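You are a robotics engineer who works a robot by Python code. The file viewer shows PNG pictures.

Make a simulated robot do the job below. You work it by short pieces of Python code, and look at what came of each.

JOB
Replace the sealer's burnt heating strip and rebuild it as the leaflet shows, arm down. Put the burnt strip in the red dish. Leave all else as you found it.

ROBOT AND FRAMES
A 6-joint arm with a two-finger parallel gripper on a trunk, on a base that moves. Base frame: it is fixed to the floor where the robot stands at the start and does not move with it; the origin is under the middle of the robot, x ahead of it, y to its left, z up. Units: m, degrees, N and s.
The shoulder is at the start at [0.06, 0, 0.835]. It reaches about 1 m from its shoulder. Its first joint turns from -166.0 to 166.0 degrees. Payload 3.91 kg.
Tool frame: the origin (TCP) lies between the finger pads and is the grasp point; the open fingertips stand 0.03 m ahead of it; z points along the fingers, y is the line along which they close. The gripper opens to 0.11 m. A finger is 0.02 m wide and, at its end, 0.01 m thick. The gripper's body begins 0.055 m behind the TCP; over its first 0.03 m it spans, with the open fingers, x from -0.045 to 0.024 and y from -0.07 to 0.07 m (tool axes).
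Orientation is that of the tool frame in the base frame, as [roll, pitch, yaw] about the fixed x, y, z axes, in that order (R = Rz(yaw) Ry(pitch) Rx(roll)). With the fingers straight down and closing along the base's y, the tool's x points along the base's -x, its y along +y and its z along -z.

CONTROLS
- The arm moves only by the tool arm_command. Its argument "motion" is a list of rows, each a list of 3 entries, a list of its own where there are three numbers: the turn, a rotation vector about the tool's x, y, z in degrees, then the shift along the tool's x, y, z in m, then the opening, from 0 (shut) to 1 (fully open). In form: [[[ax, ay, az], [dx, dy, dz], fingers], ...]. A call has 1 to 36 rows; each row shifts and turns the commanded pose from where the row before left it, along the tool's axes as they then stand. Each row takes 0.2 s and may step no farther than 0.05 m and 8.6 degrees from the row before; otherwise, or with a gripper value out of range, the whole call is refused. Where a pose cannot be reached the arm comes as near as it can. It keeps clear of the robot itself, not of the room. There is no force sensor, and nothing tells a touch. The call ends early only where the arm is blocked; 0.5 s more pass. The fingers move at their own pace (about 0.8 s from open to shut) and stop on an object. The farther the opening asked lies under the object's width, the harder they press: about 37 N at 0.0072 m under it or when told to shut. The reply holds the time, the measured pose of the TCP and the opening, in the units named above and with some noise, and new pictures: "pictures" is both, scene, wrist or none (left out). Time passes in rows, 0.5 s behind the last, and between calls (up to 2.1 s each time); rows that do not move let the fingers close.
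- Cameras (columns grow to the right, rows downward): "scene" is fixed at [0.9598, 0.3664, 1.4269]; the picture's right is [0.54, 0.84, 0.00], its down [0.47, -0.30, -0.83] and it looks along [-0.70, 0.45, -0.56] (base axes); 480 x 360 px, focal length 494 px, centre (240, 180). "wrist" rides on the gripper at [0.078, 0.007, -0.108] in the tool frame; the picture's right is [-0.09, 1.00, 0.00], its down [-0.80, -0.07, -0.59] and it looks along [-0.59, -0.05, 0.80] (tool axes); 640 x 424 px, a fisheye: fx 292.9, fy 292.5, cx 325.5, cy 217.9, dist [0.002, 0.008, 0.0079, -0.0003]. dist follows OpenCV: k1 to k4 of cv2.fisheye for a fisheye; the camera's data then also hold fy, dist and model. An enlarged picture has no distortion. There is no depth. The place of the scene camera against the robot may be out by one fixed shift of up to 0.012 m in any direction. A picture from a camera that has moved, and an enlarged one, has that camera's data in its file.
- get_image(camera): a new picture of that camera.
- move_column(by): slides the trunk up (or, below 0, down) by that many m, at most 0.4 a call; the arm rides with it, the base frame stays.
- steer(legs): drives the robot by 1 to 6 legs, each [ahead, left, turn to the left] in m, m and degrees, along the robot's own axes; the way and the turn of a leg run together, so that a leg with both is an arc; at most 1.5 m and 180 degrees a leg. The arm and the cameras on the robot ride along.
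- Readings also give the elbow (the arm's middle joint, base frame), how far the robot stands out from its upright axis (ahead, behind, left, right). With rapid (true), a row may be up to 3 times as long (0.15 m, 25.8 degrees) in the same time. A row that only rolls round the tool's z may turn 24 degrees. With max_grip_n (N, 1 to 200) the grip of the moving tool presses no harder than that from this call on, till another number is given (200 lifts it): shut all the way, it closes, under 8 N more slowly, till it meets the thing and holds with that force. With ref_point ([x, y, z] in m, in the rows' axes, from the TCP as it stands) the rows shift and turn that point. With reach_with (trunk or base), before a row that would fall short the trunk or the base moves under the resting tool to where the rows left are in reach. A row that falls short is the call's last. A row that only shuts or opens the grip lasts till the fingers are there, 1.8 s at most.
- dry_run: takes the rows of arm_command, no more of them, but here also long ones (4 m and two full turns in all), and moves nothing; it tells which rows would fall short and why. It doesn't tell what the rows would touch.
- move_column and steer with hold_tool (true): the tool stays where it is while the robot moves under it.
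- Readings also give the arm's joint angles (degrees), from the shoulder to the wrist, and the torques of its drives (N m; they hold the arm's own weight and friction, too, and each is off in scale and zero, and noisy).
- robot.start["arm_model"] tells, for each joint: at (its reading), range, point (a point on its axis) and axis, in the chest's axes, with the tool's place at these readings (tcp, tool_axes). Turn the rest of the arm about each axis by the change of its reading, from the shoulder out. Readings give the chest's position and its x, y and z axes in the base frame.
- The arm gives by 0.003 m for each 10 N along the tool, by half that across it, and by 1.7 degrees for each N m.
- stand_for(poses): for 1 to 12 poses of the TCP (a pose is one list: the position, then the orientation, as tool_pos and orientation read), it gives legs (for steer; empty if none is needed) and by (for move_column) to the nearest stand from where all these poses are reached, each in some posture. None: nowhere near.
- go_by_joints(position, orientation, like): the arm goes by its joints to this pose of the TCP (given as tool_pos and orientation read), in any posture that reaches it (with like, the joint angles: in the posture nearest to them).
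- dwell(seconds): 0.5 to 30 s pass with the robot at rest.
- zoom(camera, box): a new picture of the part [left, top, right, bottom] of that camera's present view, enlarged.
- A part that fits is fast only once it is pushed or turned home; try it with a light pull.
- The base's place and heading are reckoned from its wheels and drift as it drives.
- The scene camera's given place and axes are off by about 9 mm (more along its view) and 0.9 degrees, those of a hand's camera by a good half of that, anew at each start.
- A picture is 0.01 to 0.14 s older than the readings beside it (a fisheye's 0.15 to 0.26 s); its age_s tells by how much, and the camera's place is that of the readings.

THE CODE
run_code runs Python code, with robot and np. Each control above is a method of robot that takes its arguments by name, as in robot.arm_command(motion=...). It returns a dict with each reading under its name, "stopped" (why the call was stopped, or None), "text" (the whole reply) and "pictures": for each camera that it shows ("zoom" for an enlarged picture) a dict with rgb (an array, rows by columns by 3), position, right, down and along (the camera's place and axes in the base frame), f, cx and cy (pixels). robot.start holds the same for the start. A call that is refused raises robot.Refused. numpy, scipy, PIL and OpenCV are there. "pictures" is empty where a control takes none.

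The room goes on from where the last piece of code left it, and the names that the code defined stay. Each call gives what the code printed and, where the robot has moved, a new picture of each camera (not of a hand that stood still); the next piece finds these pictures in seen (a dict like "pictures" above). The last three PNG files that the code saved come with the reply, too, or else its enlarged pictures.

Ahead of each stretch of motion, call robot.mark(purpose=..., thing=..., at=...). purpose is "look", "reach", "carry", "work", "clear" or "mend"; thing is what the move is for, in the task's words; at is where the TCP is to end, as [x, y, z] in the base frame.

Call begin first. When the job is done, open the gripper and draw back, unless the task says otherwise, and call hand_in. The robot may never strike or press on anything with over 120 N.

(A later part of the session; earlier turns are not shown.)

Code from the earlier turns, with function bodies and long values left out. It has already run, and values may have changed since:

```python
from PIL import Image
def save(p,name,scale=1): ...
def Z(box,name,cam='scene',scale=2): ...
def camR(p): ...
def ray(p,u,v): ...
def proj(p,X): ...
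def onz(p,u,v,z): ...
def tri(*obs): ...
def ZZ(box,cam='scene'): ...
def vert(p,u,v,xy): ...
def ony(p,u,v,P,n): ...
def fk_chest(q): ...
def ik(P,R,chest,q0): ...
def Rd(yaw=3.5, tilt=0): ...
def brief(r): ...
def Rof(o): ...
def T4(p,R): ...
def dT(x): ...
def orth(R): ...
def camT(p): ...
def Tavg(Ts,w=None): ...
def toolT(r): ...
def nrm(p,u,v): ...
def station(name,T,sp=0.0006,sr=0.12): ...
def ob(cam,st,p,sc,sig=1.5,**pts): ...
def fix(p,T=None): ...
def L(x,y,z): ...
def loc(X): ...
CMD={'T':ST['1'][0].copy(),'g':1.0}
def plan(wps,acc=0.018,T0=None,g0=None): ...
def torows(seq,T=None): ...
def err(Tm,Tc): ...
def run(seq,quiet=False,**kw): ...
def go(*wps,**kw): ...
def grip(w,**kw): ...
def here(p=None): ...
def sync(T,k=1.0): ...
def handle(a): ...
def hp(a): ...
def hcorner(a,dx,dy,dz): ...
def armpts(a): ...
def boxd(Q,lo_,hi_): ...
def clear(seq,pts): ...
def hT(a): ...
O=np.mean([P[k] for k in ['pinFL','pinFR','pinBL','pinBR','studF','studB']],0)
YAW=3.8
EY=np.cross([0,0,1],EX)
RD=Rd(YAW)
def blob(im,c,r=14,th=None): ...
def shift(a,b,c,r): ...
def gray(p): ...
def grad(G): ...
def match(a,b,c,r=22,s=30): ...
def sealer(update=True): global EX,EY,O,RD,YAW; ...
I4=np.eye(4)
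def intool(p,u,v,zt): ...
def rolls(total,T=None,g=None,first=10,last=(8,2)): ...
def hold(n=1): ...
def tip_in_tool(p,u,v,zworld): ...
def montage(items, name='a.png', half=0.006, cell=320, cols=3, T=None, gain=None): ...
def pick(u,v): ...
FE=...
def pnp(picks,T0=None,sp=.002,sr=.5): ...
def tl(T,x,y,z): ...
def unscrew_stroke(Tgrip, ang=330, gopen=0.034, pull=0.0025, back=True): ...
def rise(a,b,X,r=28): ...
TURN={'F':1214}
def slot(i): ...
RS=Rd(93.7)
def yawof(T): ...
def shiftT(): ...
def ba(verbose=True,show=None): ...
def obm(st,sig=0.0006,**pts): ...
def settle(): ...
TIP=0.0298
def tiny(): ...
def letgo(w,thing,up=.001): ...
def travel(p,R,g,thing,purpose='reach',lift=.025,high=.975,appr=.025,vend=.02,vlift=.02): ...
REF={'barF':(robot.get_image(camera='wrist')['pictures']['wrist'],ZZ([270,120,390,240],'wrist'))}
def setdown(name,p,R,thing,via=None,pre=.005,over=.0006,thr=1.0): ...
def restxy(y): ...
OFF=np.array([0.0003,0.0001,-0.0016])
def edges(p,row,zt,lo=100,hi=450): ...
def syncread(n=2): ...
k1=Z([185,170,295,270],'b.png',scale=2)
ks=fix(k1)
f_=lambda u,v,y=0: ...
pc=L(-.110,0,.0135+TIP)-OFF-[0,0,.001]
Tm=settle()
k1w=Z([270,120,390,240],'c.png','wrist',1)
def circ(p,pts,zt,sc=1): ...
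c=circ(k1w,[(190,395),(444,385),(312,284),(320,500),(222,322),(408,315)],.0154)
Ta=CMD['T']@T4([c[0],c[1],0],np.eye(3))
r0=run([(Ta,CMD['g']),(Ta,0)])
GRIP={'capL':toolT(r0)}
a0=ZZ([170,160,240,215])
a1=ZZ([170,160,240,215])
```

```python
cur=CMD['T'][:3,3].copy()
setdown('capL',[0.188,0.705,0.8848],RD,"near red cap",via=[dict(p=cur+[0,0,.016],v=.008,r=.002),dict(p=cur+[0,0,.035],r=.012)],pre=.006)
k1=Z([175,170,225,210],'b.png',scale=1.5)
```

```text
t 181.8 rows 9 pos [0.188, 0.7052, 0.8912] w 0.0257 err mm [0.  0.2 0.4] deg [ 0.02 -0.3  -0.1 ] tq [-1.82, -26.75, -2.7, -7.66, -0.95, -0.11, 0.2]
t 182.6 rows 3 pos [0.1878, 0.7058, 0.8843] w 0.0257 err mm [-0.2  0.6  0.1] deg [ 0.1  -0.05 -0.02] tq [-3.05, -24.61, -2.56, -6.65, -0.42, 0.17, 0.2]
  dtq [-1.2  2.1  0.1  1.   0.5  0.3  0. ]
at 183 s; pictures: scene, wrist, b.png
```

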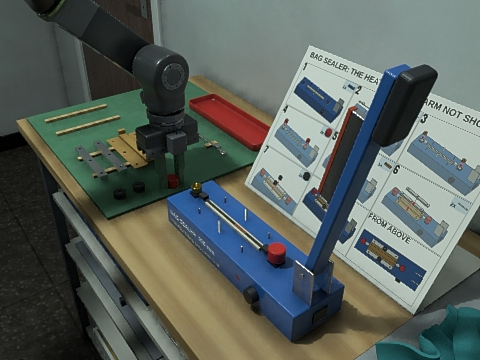

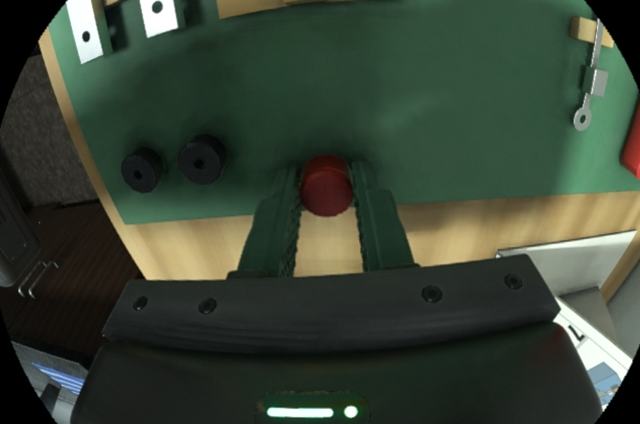

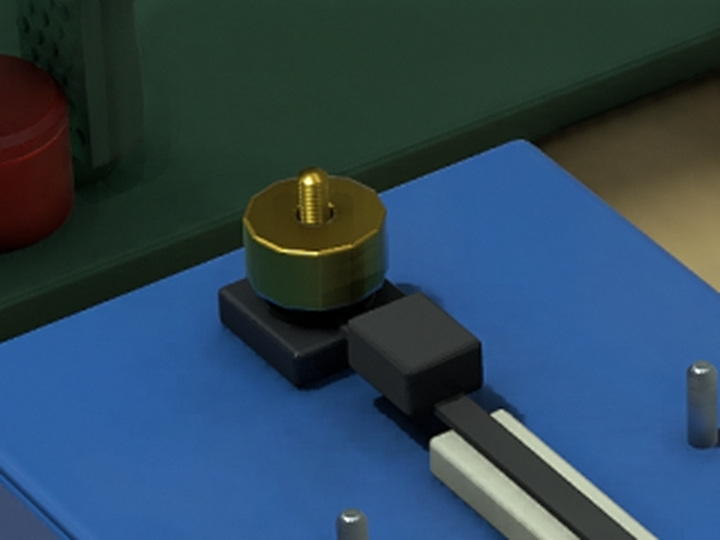

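```python
ks=fix(k1);g_=lambda u,v,y=0:(loc(ony(ks,u/1.5,v/1.5,L(0,y,0),EY))*1e3).round(1)
print('post tip',g_(313,171),'nut top',g_(315,213),'nut bottom',loc(vert(ks,315/1.5,310/1.5,(L(-.11,0,0)-np.array([-.88,.46,0])*.01)[:2]))*1e3,'dia',np.linalg.norm(onz(ks,244/1.5,216/1.5,.913)-onz(ks,386/1.5,212/1.5,.913)))
PIV=L(0.1825,0,0.0450);Gp=L(-0.100,0,0.062)
pc=L(.110,0,.0140+TIP)-OFF+[0,0,-.0005]
print('clearance',{y:clear([(T4(pc,Rd(YAW+y)),0)],armpts(103))[0] for y in range(-135,136,15)})
letgo(.040,"near red cap",up=.0008)
travel(pc,RD,None,"far red cap",high=.99,appr=.03)
Tm=settle()
k1w=Z([270,120,390,240],'c.png','wrist',1);k1=Z([230,120,400,300],'b.png',scale=1.5)
```

```text
post tip [-110.5    0.    25.3] nut top [-110.6   -0.    18.6] nut bottom [-101.9838   -5.9317   10.1835] dia 0.01882619195303743
clearance {-135: np.float64(0.0), -120: np.float64(0.007), -105: np.float64(0.01), -90: np.float64(0.009), -75: np.float64(0.003), -60: np.float64(0.006), -45: np.float64(0.0), -30: np.float64(0.011), -15: np.float64(0.018), 0: np.float64(0.02), 15: np.float64(0.018), 30: np.float64(0.011), 45: np.float64(0.0), 60: np.float64(0.006), 75: np.float64(0.003), 90: np.float64(0.009), 105: np.float64(0.01), 120: np.float64(0.007), 135: np.float64(0.0)}
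t 187.1 rows 13 pos [0.522, 0.7202, 0.9375] w 0.0401 err mm [ 0.4 -1.  -2.4] deg [-0.11  0.09 -0.1 ] tq [-1.36, -30.82, -2.27, -9.92, -1.12, 0.06, 0.21]
settled err mm [ 0.3 -0.6 -2.5] deg [-0.04  0.12 -0.07] tq [-1.04, -31.04, -2.56, -9.98, -1.06, 0.02, 0.15] w 0.0401
at 188 s; pictures: scene, wrist, c.png, b.png
```

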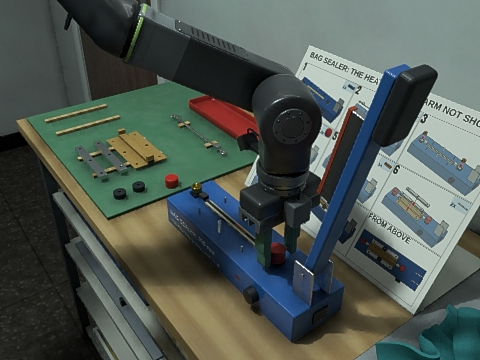

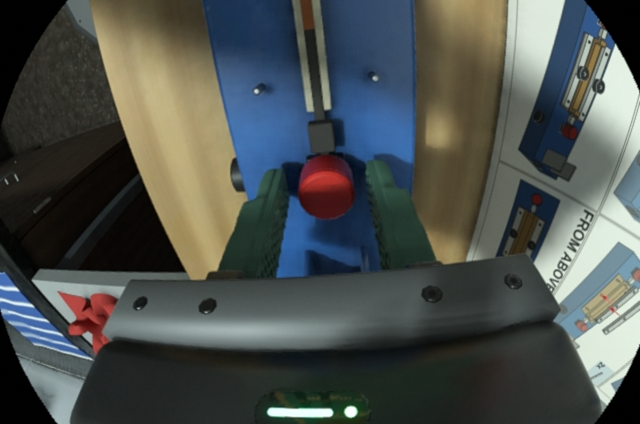

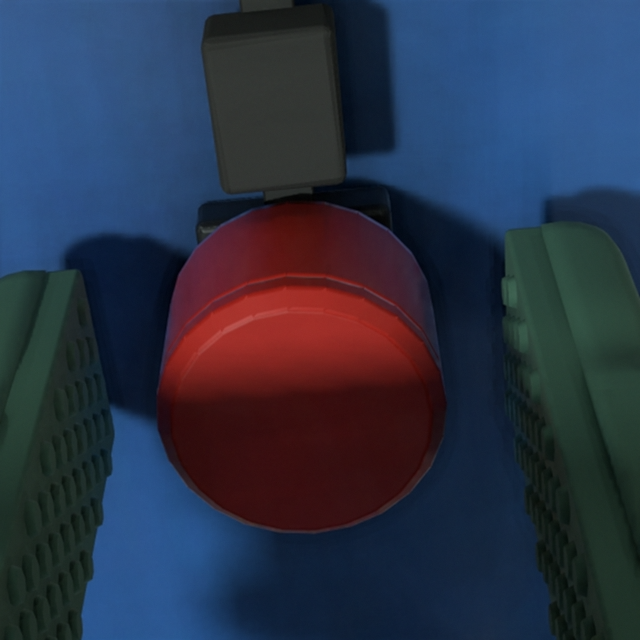

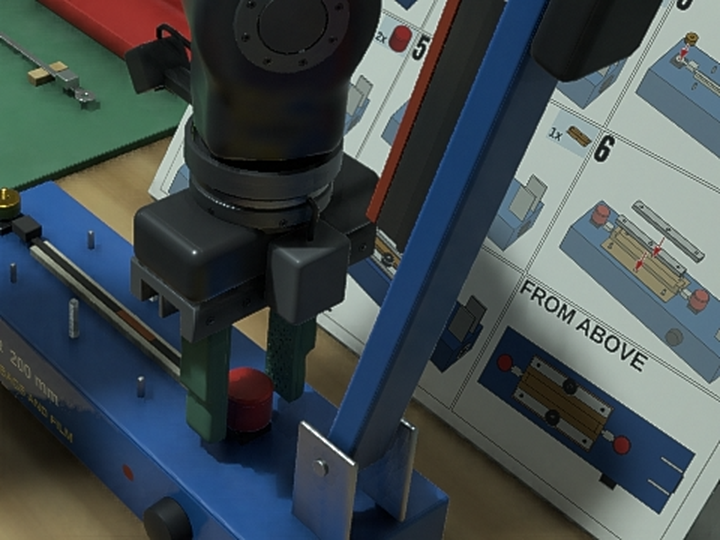

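```python
c=circ(k1w,[(172,420),(432,410),(295,309),(303,528),(205,346),(392,338)],.0127)
CMD['T']=T4(CMD['m'][:3,3],CMD['T'][:3,:3])
Ta=CMD['T']@T4([c[0],c[1],-.0022],np.eye(3))
r0=run([(Ta,CMD['g']),(Ta,0)]);GRIP['capR']=toolT(r0);REF['capR']=ZZ([270,120,390,240],'wrist')
robot.mark(purpose='work',thing="far red cap",at=(Ta[:3,3]+[0,0,.03]).tolist())
r=go(dict(p=Ta[:3,3]+[0,0,.004],v=.002))
assert r['joint torques'][1]>r0['joint torques'][1]-2.5
cur=CMD['T'][:3,3].copy()
setdown('capR',[0.184,0.765,0.8845],RD,"far red cap",via=[dict(p=cur+[0,0,.016],v=.008,r=.002),dict(p=cur+[-.005,0,.04],r=.012),dict(p=[.27,.74,cur[2]+.04],r=.03)],pre=.006)
sealer()
k1=Z([255,230,305,275],'b.png',scale=1.5)
```

```text
circle centre mm [0.53 0.12] dia 23.9 res [ 0.04 -0.   -0.04 -0.02 -0.02  0.04]
t 188.5 rows 2 pos [0.521, 0.7203, 0.9402] w 0.026 err mm [-0.4 -0.4  0.6] deg [-0.12  0.19 -0.1 ] tq [0.09, -31.3, -2.57, -9.15, -1.22, 0.54, 0.22]
t 189.4 rows 2 pos [0.522, 0.7212, 0.9439] w 0.026 err mm [0.6 0.5 0.3] deg [-0.22  0.18 -0.1 ] tq [-1.69, -31.14, -2.45, -9.9, -1.12, 0.08, 0.23]
t 193.3 rows 14 pos [0.1841, 0.7657, 0.891] w 0.026 err mm [0.1 0.7 0.5] deg [-0.21  0.08 -0.1 ] tq [-1.23, -29.66, -2.77, -8.39, -1.0, -0.13, 0.19]
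t 194.2 rows 3 pos [0.184, 0.7649, 0.8849] w 0.026 err mm [-0.1 -0.8  1. ] deg [ 0.06  0.02 -0.02] tq [-1.62, -29.27, -2.73, -8.51, -1.01, -0.1, 0.24]
  dtq [-0.4  0.4  0.  -0.1 -0.   0.   0. ]
t 194.9 rows 1 pos [0.1842, 0.7678, 0.8837] w 0.026 err mm [0.1 2.1 0.8] deg [ 0.06  0.02 -0.02] tq [-2.0, -28.98, -2.44, -8.24, -0.88, -0.08, 0.18]
  dtq [-0.8  0.7  0.3  0.2  0.1  0.  -0. ]
t 195.2 rows 1 pos [0.1842, 0.7678, 0.8837] w 0.026 err mm [0.1 2.1 1.8] deg [-0.04  0.02 -0.02] tq [-0.11, -28.46, -2.53, -8.85, -0.89, -0.18, 0.12]
  dtq [ 1.1  1.2  0.2 -0.5  0.1 -0.  -0.1]
t 195.5 rows 1 pos [0.1842, 0.7679, 0.8836] w 0.026 err mm [0.1 2.2 2.7] deg [-0.05  0.12 -0.02] tq [-0.94, -26.1, -2.39, -8.56, -0.82, -0.38, 0.21]
  dtq [ 0.3  3.6  0.4 -0.2  0.2 -0.2  0. ]
sealer shift mm [ 0.73 -2.64] deg 0.756 n 8 res 0.2
at 196 s; pictures: scene, wrist, b.png
```

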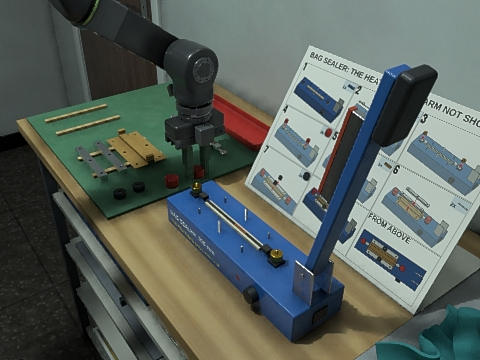

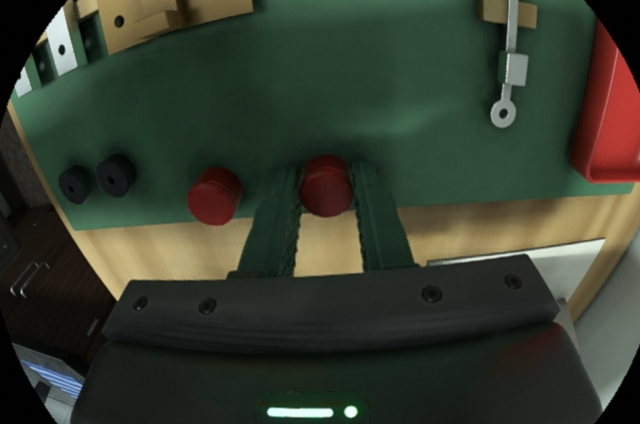

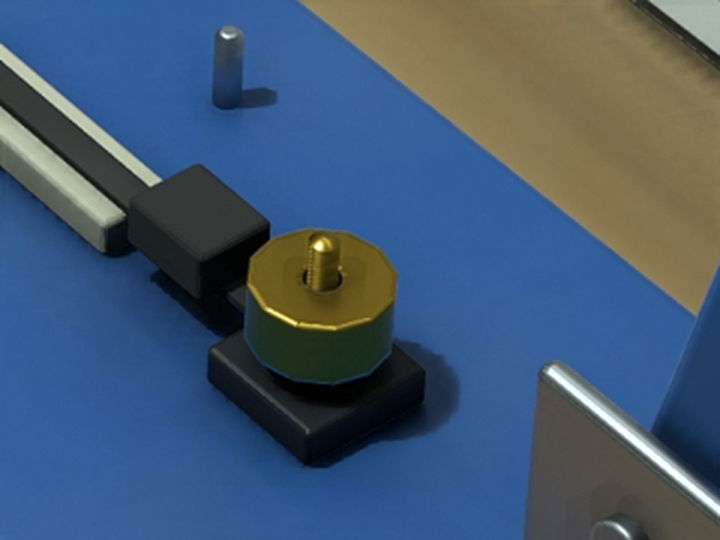

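```python
ks=fix(k1)
print('block top',g_(200.5,213),'nut top',g_(322,279),'post tip',g_(321,238),'pinBR',g_(229,32,.027))
zt_=O[2]+.0186
V=[loc(onz(ks,u/1.5,v/1.5,zt_))*1e3 for u,v in [(247,283),(264,309),(299,327),(338,328),(378,314),(397,284),(390,257)]]
print([ (round(np.hypot(v[0]-110,v[1]),1),round(np.degrees(np.arctan2(v[1],v[0]-110)))) for v in V])
print('nut lower edge',loc(vert(ks,334/1.5,384/1.5,onz(ks,338/1.5,328/1.5,zt_)[:2]))*1e3,'base top',loc(vert(ks,305/1.5,428/1.5,onz(ks,308/1.5,466/1.5,O[2])[:2]))*1e3)
k2=Z([178,172,218,202],'b.png',scale=1.5)
Tm=settle();WCAP=(ZZ([450,0,570,140],'wrist'),Tm.copy());save(WCAP[0],'c.png')
```

```text
block top [87.1 -0.  12.3] nut top [110.6   0.   18.2] post tip [109.9  -0.   24.5] pinBR [60.3 27.  11. ]
[(np.float64(9.3), -116), (np.float64(9.7), -85), (np.float64(10.2), -55), (np.float64(10.0), -27), (np.float64(10.0), 6), (np.float64(9.7), 43), (np.float64(9.6), 73)]
nut lower edge [118.865   -4.5532   9.2512] base top [120.4558 -10.4451   6.3606]
settled err mm [0.2 1.6 2.5] deg [-0.03  0.1   0.01] tq [-0.79, -27.36, -2.03, -8.13, -0.84, -0.4, 0.15] w 0.026
at 196 s; pictures: scene, wrist, b.png, c.png
```

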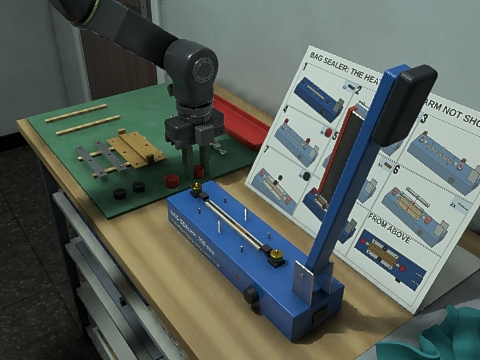

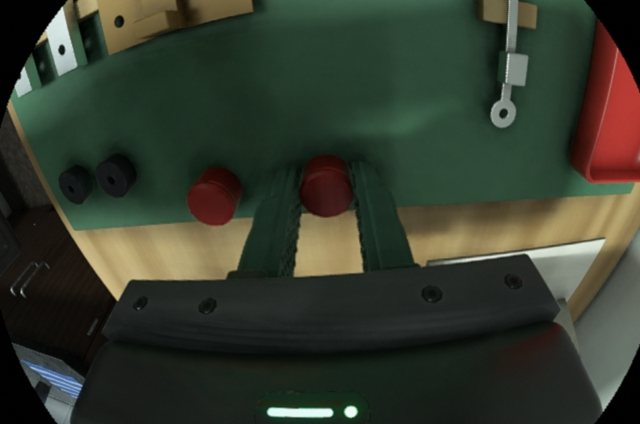

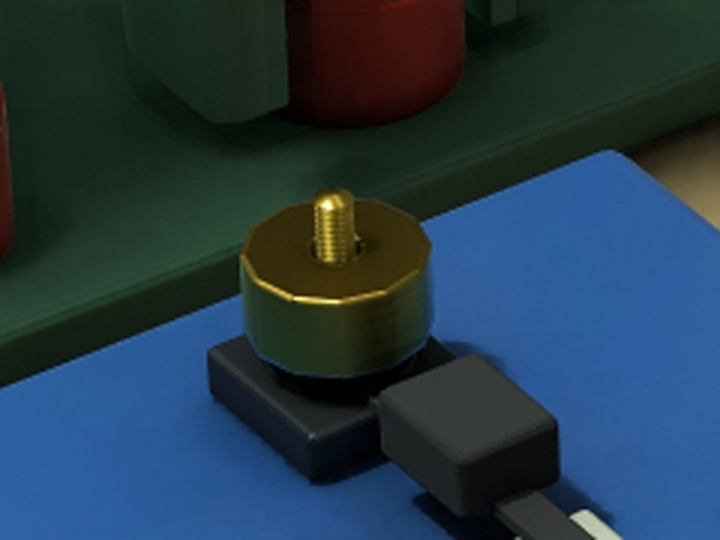

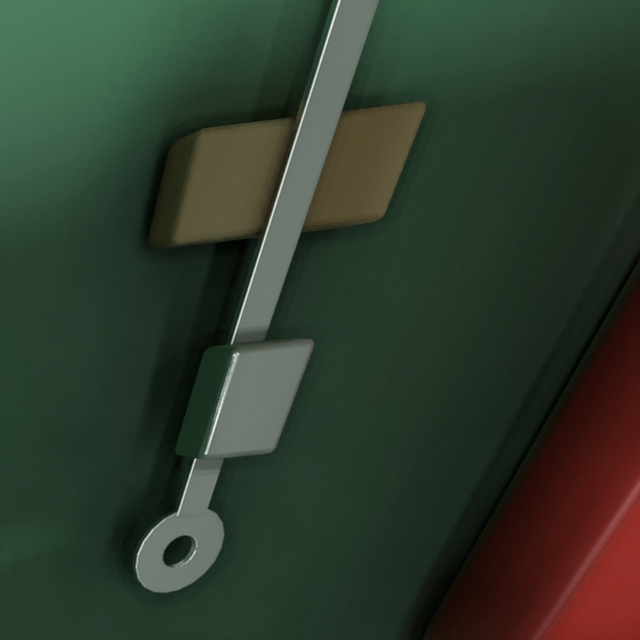

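```python
FE.update(postL=(-.110,0,.0248),postR=(.110,0,.0248))
CMD['T'][:3,3]+=[0,.0015,.0005]
letgo(.040,"far red cap",up=.002)
pc=L(-.110,0,.0165+TIP)-OFF
travel(pc,Rd(YAW-75),.030,"near brass nut",high=.985,appr=.02)
Tm=settle();print(CMD['r']['joint angles'])
montage([('w',L(*FE[k])) for k in ['postL','pinFL','pinBL','studF','studB','pinBR']],T=Tm,cell=240)
k1w=Z([270,120,390,240],'c.png','wrist',1)
```

```text
t 200.3 rows 14 pos [0.3024, 0.7026, 0.9425] w 0.03 err mm [ 0.  -1.1 -0.4] deg [ 0.32  0.01 -0.06] tq [-0.93, -26.13, -2.35, -8.3, -1.03, -0.15, 0.13]
settled err mm [ 0.1 -1.8 -0.4] deg [ 0.39  0.04 -0.04] tq [-1.31, -26.07, -2.26, -8.73, -1.01, 0.01, 0.15] w 0.03
[-85.9, 43.5, 0.0, 81.9, 0.2, 54.1, 156.3]
at 201 s; pictures: scene, wrist, a.png, c.png
```

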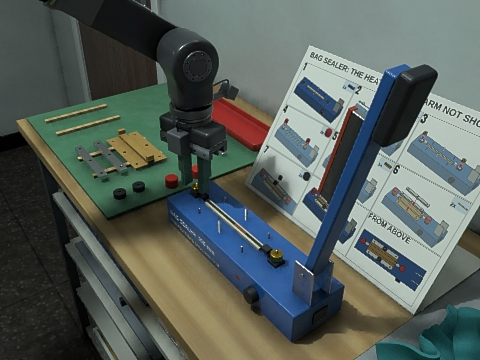

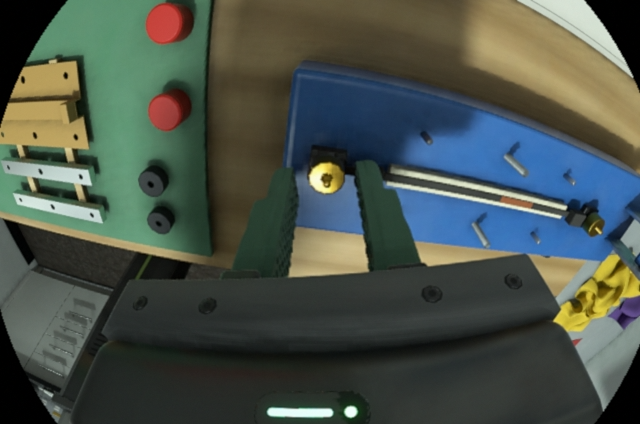

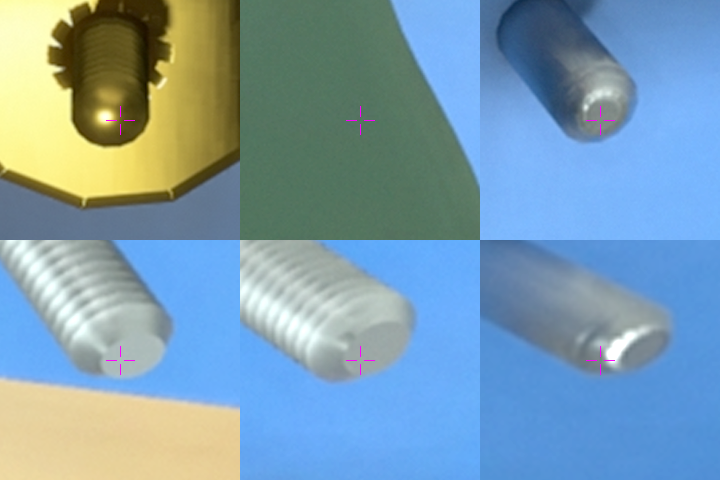

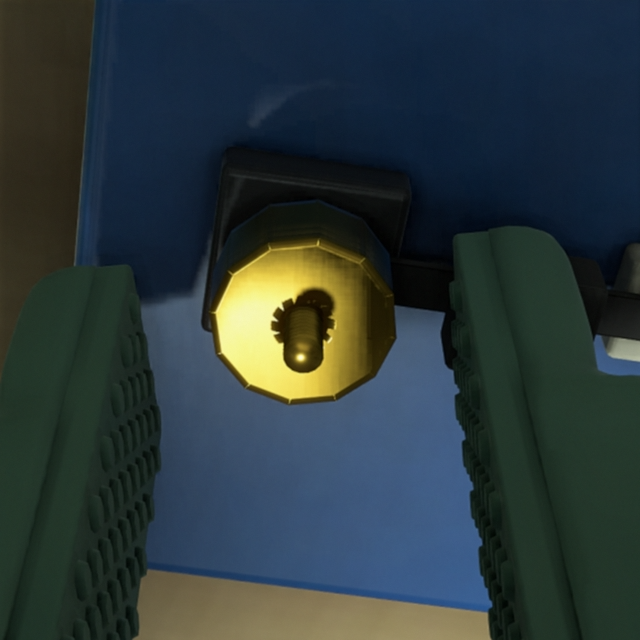

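```python
Tv=pnp([(110,128),(604,108),(133,355),(376,349),(644,346)],Tm,sr=.2);print('yaw local',yawof(Tv)-YAW)
zt=loc(Tv[:3,3])[2]-.0184
c=circ(k1w,[(267,243),(318,240),(366,259),(394,296),(396,338),(376,374),(336,399),(289,404),(247,388),(218,355),(212,313),(230,271)],zt)
print('nut centre local',loc(tl(Tv,c[0],c[1],zt))*1e3)
CMD['T']=T4(Tv[:3,3],Tavg([Tv,Tm])[:3,:3])
pg=tl(Tv,c[0],c[1],zt);pg[2]=O[2]+.0139+TIP
Ta=T4(pg,Rd(YAW-75))
robot.mark(purpose='work',thing="near brass nut",at=pg.tolist())
run(plan([dict(p=pg,R=Ta[:3,:3],v=.002)])+[(Ta,0)])
def nutview(name='a.png',a=None):
    b=ZZ([270,120,390,240],'wrist');ims=[x['rgb'][220:440,190:410] for x in ([a] if a else [])+[b]]
    Image.fromarray(np.hstack(ims).astype('uint8')).resize((440*len(ims),440),Image.LANCZOS).save(name);return b
settle();n0=nutview()
Tb=T4(pg+[0,0,.0018],Ta[:3,:3])
r=run([(Tb,0)]+rolls(321,Tb,0,last=(8,2)));TURN['L']=321
n1=nutview(a=n0)
```

```text
pnp - cmd: mm [ 0.59 -0.29 -1.26] deg [-0.37 -0.01 -0.35] res(0.1mm) [2.5 2.2 1.5 1.9 1.9]
  tcp loc mm [-109.79   -2.18   46.28]
yaw local -75.38867309797875
circle centre mm [2.53 0.49] dia 18.67 res [ 0.19 -0.09 -0.02  0.04  0.   -0.04 -0.05  0.07  0.05  0.01 -0.14 -0.04]
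nut centre local [-109.963     0.3975   18.4008]
t 202.0 rows 3 pos [0.3025, 0.7041, 0.9399] w 0.0172 err mm [-0.2 -0.1  1.2] deg [-0.22  0.03 -0.16] tq [-0.02, -25.61, -2.83, -8.58, -1.41, -0.02, 0.18]
settled err mm [ 0.2 -0.4  1.3] deg [-0.2  -0.02 -0.14] tq [0.37, -25.88, -2.11, -8.49, -1.46, -0.04, 0.11] w 0.0172
t 206.2 rows 17 pos [0.3035, 0.7051, 0.94] w 0.0172 err mm [ 0.8  0.9 -0.5] deg [-0.03 -0.09  0.04] tq [-3.4, -27.11, -2.27, -9.55, -0.5, -0.06, 0.23]
at 206 s; pictures: scene, wrist, a.png
```

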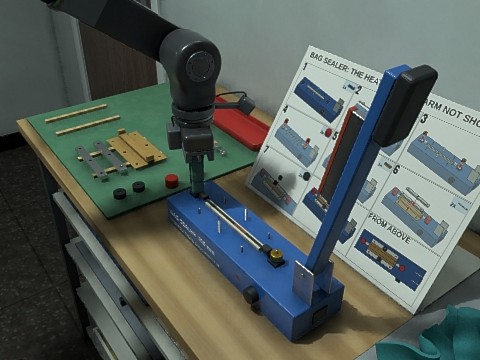

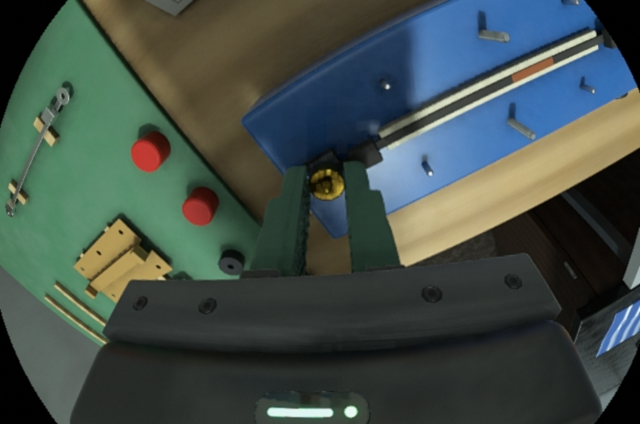

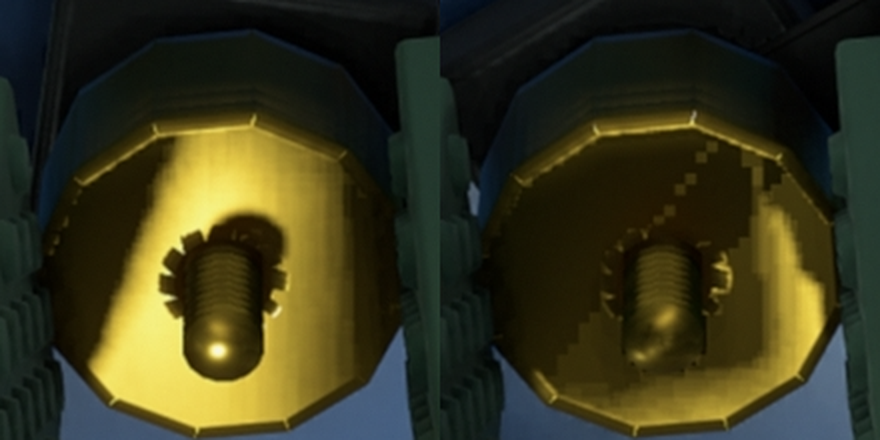

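```python
def stroke_up(pg,ang,gopen,pull=.002):
    g=gopen/.11;Ta=T4(pg,CMD['T'][:3,:3])
    s=[(Ta,0),(Ta,g)]+rolls(-ang,Ta,g,last=(8,));Ta=s[-1][0]
    r0=run(s+[(Ta,g),(Ta,0)],quiet=True);a=ZZ([270,120,390,240],'wrist')
    Tb=T4(pg+[0,0,pull],Ta[:3,:3])
    r=run([(Tb,0)]+rolls(ang,Tb,0,last=(8,2)),quiet=True)
    print('z',r0['tool_pos'],r['tool_pos'],'w',r['gripper_width'],'tq',r0['joint torques'][:4],r['joint torques'],'q7',r['joint angles'][-1])
    return a,r0,r
def fingerrise(a,b,box):
    T=CMD['T'];best=[]
    for sy in(1,-1):
        for z in (.028,.002):
            X=tl(T,0,sy*.02,z);h,q=rise(a,b,X,24);best.append((round(q,2),round(h,2)))
    return sorted(best)[::-1]
BOXL=[170,150,230,205];prev=ZZ(BOXL)
pg=pg+[.0003,.0003,0]
for i in range(2):
    pg=pg+[0,0,.00063]
    a,r0,r=stroke_up(pg,330,.029);TURN['L']+=330
    cur=ZZ(BOXL);fr=fingerrise(prev,cur,BOXL);prev=cur;print(TURN['L'],fr)
    if fr[0][1]>1.4: break
nutview(a=a);sealer()
```

```text
z [0.3031, 0.7056, 0.9396] [0.3037, 0.7056, 0.9404] w 0.0172 tq [0.02, -27.2, -2.44, -8.19] [-0.27, -28.97, -2.53, -8.72, -1.35, 0.35, 0.19] q7 -164.5
651 [(0.98, 0.4), (0.97, 0.33), (0.95, 0.41), (0.78, 0.36)]
z [0.3016, 0.7056, 0.9414] [0.3029, 0.7054, 0.9416] w 0.0172 tq [-1.04, -25.96, -2.64, -9.16] [-0.9, -26.94, -2.37, -8.91, -1.17, 0.11, 0.19] q7 -164.4
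981 [(0.99, 0.52), (0.97, 1.33), (0.84, 1.08), (0.67, 0.95)]
sealer shift mm [ 0.72 -2.62] deg 0.754 n 8 res 0.19
at 224 s; pictures: scene, wrist, a.png
```

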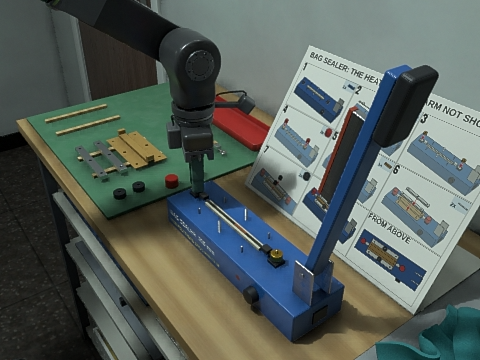

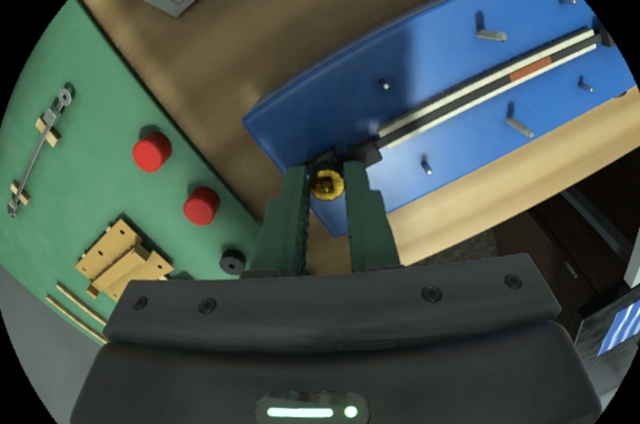

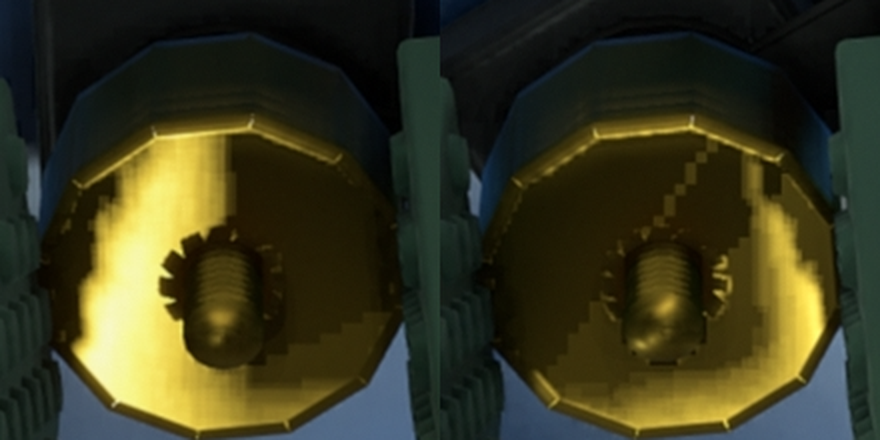

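```python
pg=pg+[0,0,.00063]
a,r0,r=stroke_up(pg,330,.029,pull=.0023);TURN['L']+=330
cur=ZZ(BOXL);print(TURN['L'],fingerrise(prev,cur,BOXL));prev=cur
nutview(a=a)
```

```text
z [0.3024, 0.7058, 0.9413] [0.3027, 0.7044, 0.9445] w 0.0172 tq [-0.37, -25.47, -2.62, -9.05] [-1.61, -26.28, -2.64, -8.51, -0.91, 0.07, 0.21] q7 -164.3
1311 [(0.98, 2.46), (0.93, 1.39), (0.84, 1.08), (0.66, 1.56)]
at 232 s; pictures: scene, wrist, a.png
```

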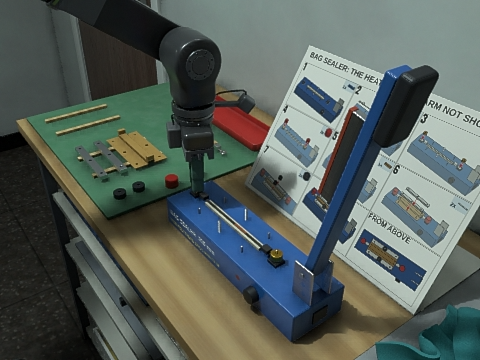

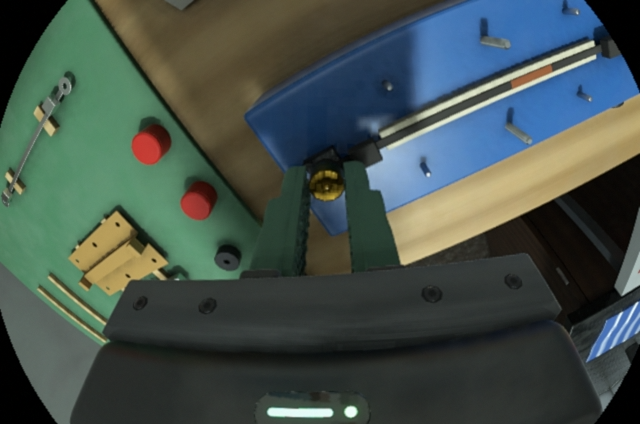

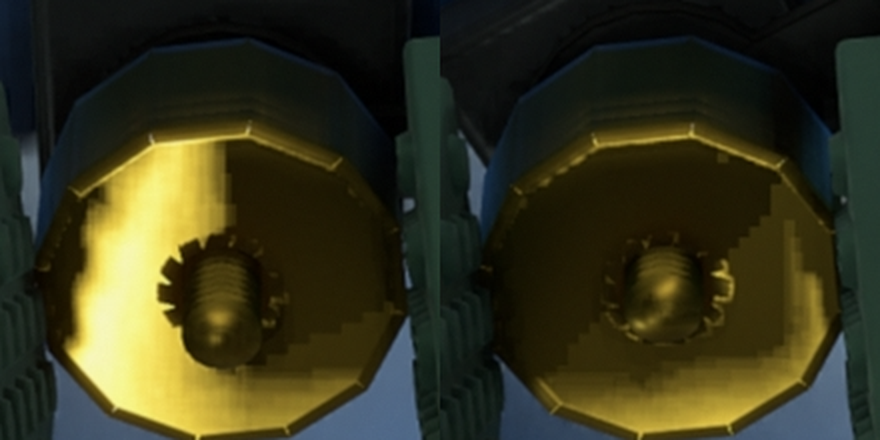

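```python
syncread(3);cur=CMD['T'][:3,3].copy()
setdown('nutL',[0.138,0.745,0.8853],RS,"near brass nut",via=[dict(p=cur+[0,0,.016],v=.007,r=.002),dict(p=cur+[0,0,.03],r=.01)],pre=.005)
k1=Z([178,172,218,202],'b.png',scale=1.5)
```

```text
t 237.8 rows 25 pos [0.1382, 0.7452, 0.8916] w 0.0172 err mm [0.2 0.2 1.3] deg [-0.01  0.1   0.1 ] tq [-1.19, -27.93, -2.73, -8.85, -0.95, 0.05, 0.14]
t 238.6 rows 3 pos [0.1366, 0.745, 0.8879] w 0.0172 err mm [-1.6 -0.2  3.2] deg [-0.    0.02  0.02] tq [-1.4, -24.04, -2.49, -7.7, -0.76, -0.34, 0.2]
  dtq [-0.2  3.9  0.2  1.1  0.2 -0.4  0.1]
at 239 s; pictures: scene, wrist, b.png
```

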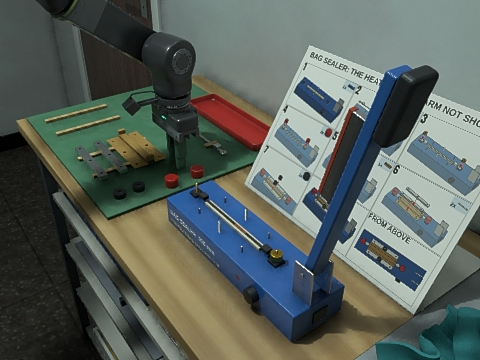

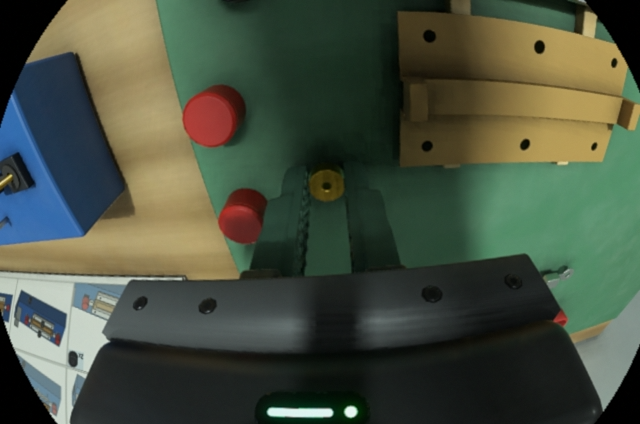

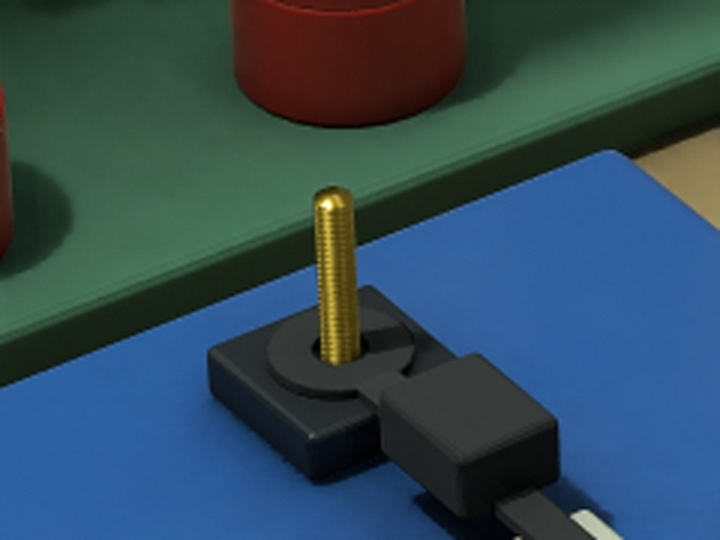

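```python
def travel2(p,yaw0,yaw1,g,thing,purpose='reach',lift=.025,high=.985,appr=.025,vend=.02,vlift=.02,f=(.1,.95)):
    cur=CMD['T'][:3,3].copy();p=np.array(p)
    robot.mark(purpose=purpose,thing=thing,at=p.tolist())
    a=np.array([cur[0],cur[1],max(high,cur[2]+lift+.005)]);b=np.array([p[0],p[1],max(high,p[2]+appr+.005)]);Y=lambda t:Rd(yaw0+(yaw1-yaw0)*t)
    w=[dict(p=cur+[0,0,lift],v=vlift,r=.003),dict(p=a,R=Y(f[0]),r=.035),dict(p=(a+b)/2,R=Y(sum(f)/2),r=0),dict(p=b,R=Y(f[1]),r=.02),dict(p=p+[0,0,min(appr,.02)],R=Y(1),v=vend+.01,r=.001),dict(p=p,v=vend)]
    if g is not None: w[1]['g']=g
    seq=plan(w);c=clear2(seq,armpts(103));print('clear',c.min());assert c.min()>.005
    return run(seq)
def clear2(seq,pts):
    out=[]
    for T,g in seq:
        Q=(pts-T[:3,3])@T[:3,:3];rr=np.hypot(Q[:,0],Q[:,1]);m=(Q[:,2]<-.1)&(Q[:,2]>-.26)
        out.append(min(boxd(Q,[-.024,-.058,-.11],[.024,.058,-.055]),boxd(Q,[-.045,-.022,-.11],[0,.022,-.055]),boxd(Q,[.02,-.018,-.14],[.102,.031,-.09]),(rr[m].min()-.052) if m.any() else 1))
    return np.array(out).round(3)
pc=L(.110,0,.0170+TIP)-OFF+[0,0,.002]
print({y:float(clear2([(T4(L(.11,0,.0139+TIP),Rd(YAW+y)),0)],armpts(103))[0]) for y in range(-135,151,15)})
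letgo(.029,"near brass nut",up=.0025)
travel2(pc,93.7,YAW-105,None,"far brass nut",high=.99)
Tm=settle();print(CMD['r']['joint angles'])
montage([('w',L(*FE[k])) for k in ['postR','pinFR','pinBR','studF','studB','pinBL']],T=Tm,cell=240)
k1w=Z([270,120,390,240],'c.png','wrist',1)
```

```text
{-135: 0.018, -120: 0.017, -105: 0.016, -90: 0.017, -75: 0.016, -60: 0.017, -45: 0.018, -30: 0.018, -15: 0.018, 0: 0.018, 15: 0.018, 30: 0.018, 45: 0.018, 60: 0.017, 75: 0.016, 90: 0.017, 105: 0.016, 120: 0.017, 135: 0.018, 150: 0.013}
clear 0.01
t 246.3 rows 28 pos [0.5218, 0.7197, 0.9442] w 0.0295 err mm [ 0.1 -1.5 -1.2] deg [0.04 0.2  0.05] tq [-0.82, -31.18, -3.08, -9.93, -1.1, 0.04, 0.14]
settled err mm [ 0.1 -1.9 -0.9] deg [0.05 0.18 0.09] tq [-0.99, -30.94, -2.32, -9.69, -1.13, -0.03, 0.18] w 0.0295
[-65.3, 53.6, 0.0, 61.0, 0.2, 65.3, 165.4]
at 247 s; pictures: scene, wrist, a.png, c.png
```

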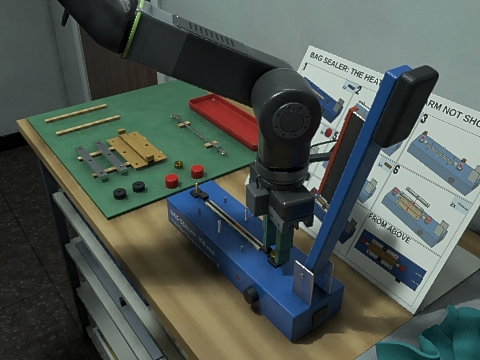

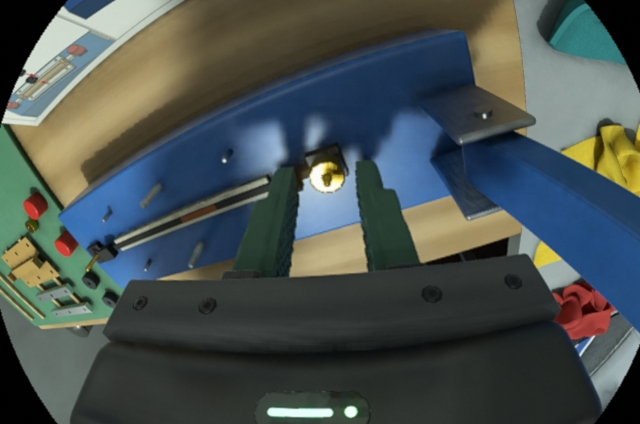

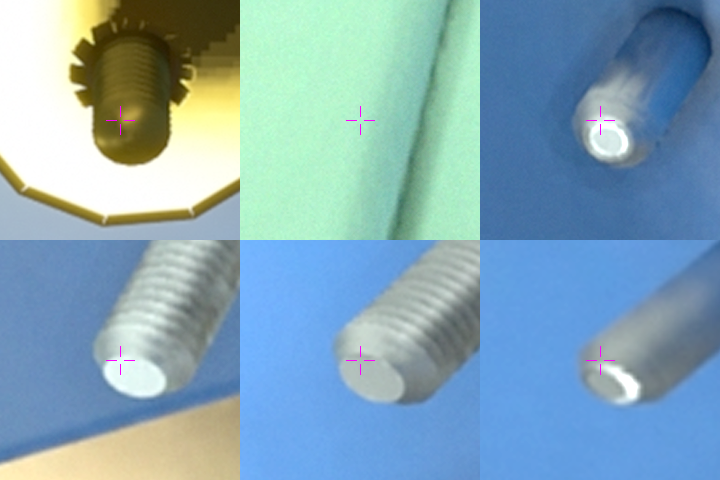

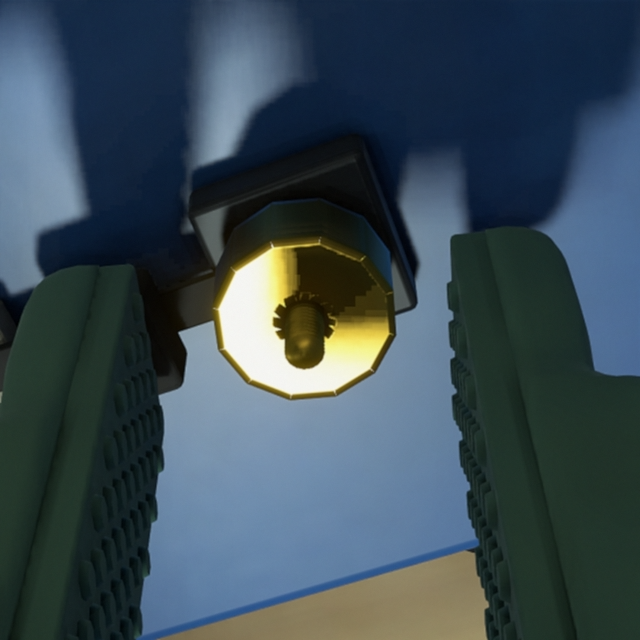

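```python
Tv=pnp([(131,147),(608,139),(134,376),(372,378),(611,384)],Tm,sr=.2);print('yaw local',yawof(Tv)-YAW)
zt=loc(Tv[:3,3])[2]-.0184
c=circ(k1w,[(271,242),(321,239),(367,257),(393,293),(395,335),(375,372),(336,395),(290,399),(248,383),(220,350),(214,308),(232,268)],zt)
print('nut centre local',loc(tl(Tv,c[0],c[1],zt))*1e3)
CMD['T']=T4(Tv[:3,3],Tavg([Tv,Tm])[:3,:3])
pg=tl(Tv,c[0],c[1],zt);pg[2]=O[2]+.0139+TIP
Ta=T4(pg,Rd(YAW-105))
robot.mark(purpose='work',thing="far brass nut",at=pg.tolist())
run(plan([dict(p=pg,R=Ta[:3,:3],v=.002)])+[(Ta,0)])
n0=nutview()
Tb=T4(pg+[0,0,.0018],Ta[:3,:3])
r=run([(Tb,0)]+rolls(240,Tb,0,last=(12,6,2)));TURN['R']=240
n1=nutview(a=n0);k1=Z([230,120,400,300],'b.png',scale=1.5)
```

```text
pnp - cmd: mm [-0.22  1.14 -0.61] deg [-0.22  0.05  0.01] res(0.1mm) [2.3 1.7 1.3 1.9 2.1]
  tcp loc mm [109.52  -0.79  48.88]
yaw local -104.89665224379567
circle centre mm [1.45 0.5 ] dia 18.68 res [ 0.05 -0.12  0.06  0.02 -0.03  0.04 -0.03 -0.    0.03 -0.01 -0.04  0.04]
nut centre local [110.2469   0.4017  18.3934]
t 248.1 rows 4 pos [0.522, 0.7204, 0.9401] w 0.0173 err mm [-0.2 -1.3  1.4] deg [ 0.31  0.04 -0.25] tq [-2.05, -29.55, -2.51, -8.33, -0.71, 0.28, 0.22]
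t 251.2 rows 14 pos [0.5219, 0.7203, 0.9406] w 0.0173 err mm [-0.3 -1.4  0.1] deg [ 0.09 -0.21 -0.15] tq [-2.35, -34.15, -2.83, -10.93, -1.28, -0.25, 0.2]
at 251 s; pictures: scene, wrist, a.png, b.png
```

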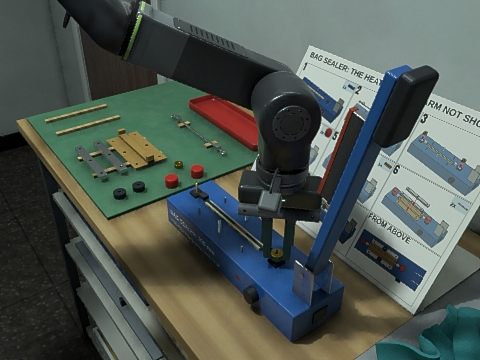

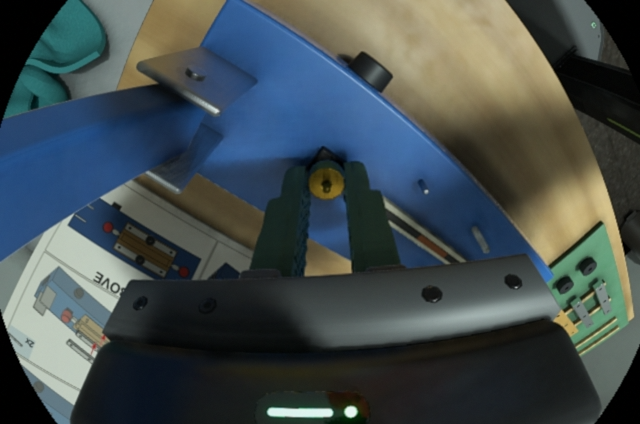

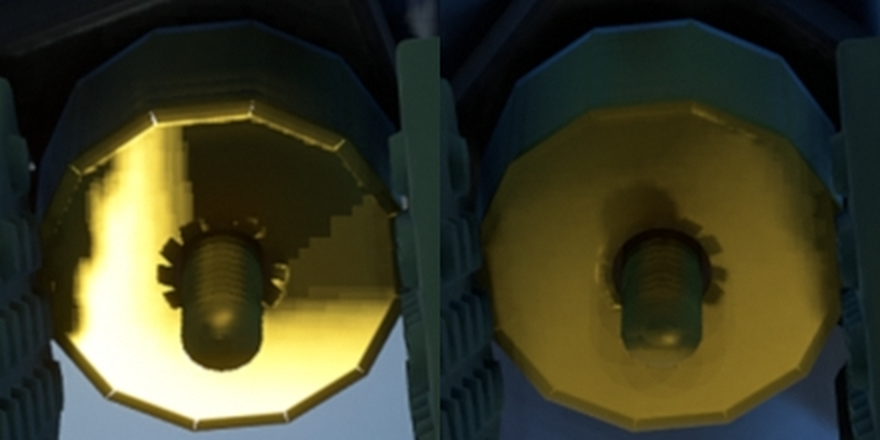

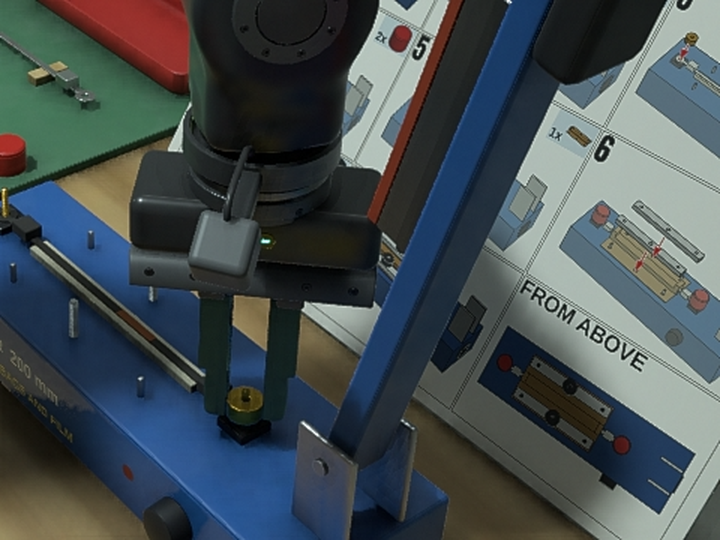

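```python
BOXR=[250,215,310,275];prev=ZZ(BOXR)
pg=pg+[0,-.0003,-.0003]
for i in range(4):
    pg=pg+[0,0,.00046]
    a,r0,r=stroke_up(pg,240,.029,pull=.002);TURN['R']+=240
    cur=ZZ(BOXR);h,q=rise(prev,cur,tl(CMD['T'],0,-.014,.028),20);prev=cur;print(TURN['R'],round(h,2),round(q,2))
    if h>1.3: break
nutview(a=a);sealer()
```

```text
z [0.5219, 0.7203, 0.9399] [0.5219, 0.7205, 0.9405] w 0.0174 tq [-1.98, -31.04, -2.63, -9.96] [-1.13, -33.97, -2.33, -11.24, -1.62, -0.24, 0.18] q7 -74.1
480 0.34 0.96
z [0.5219, 0.7203, 0.9406] [0.5225, 0.7218, 0.9397] w 0.0174 tq [-2.81, -30.99, -2.21, -9.34] [-1.27, -33.4, -2.72, -10.8, -1.42, -0.11, 0.19] q7 -74.2
720 0.62 0.96
z [0.5225, 0.7218, 0.9397] [0.5226, 0.7217, 0.9402] w 0.0174 tq [-1.74, -30.65, -2.59, -9.68] [-0.92, -33.09, -2.67, -9.64, -1.2, 0.65, 0.19] q7 -74.5
960 0.58 0.94
z [0.5225, 0.7216, 0.94] [0.521, 0.7204, 0.9436] w 0.0174 tq [-1.67, -31.66, -2.26, -9.41] [-1.51, -31.3, -2.52, -9.72, -1.3, 0.09, 0.21] q7 -74.0
1200 2.38 0.96
sealer shift mm [ 0.7  -2.66] deg 0.754 n 8 res 17.64
at 281 s; pictures: scene, wrist, a.png
```

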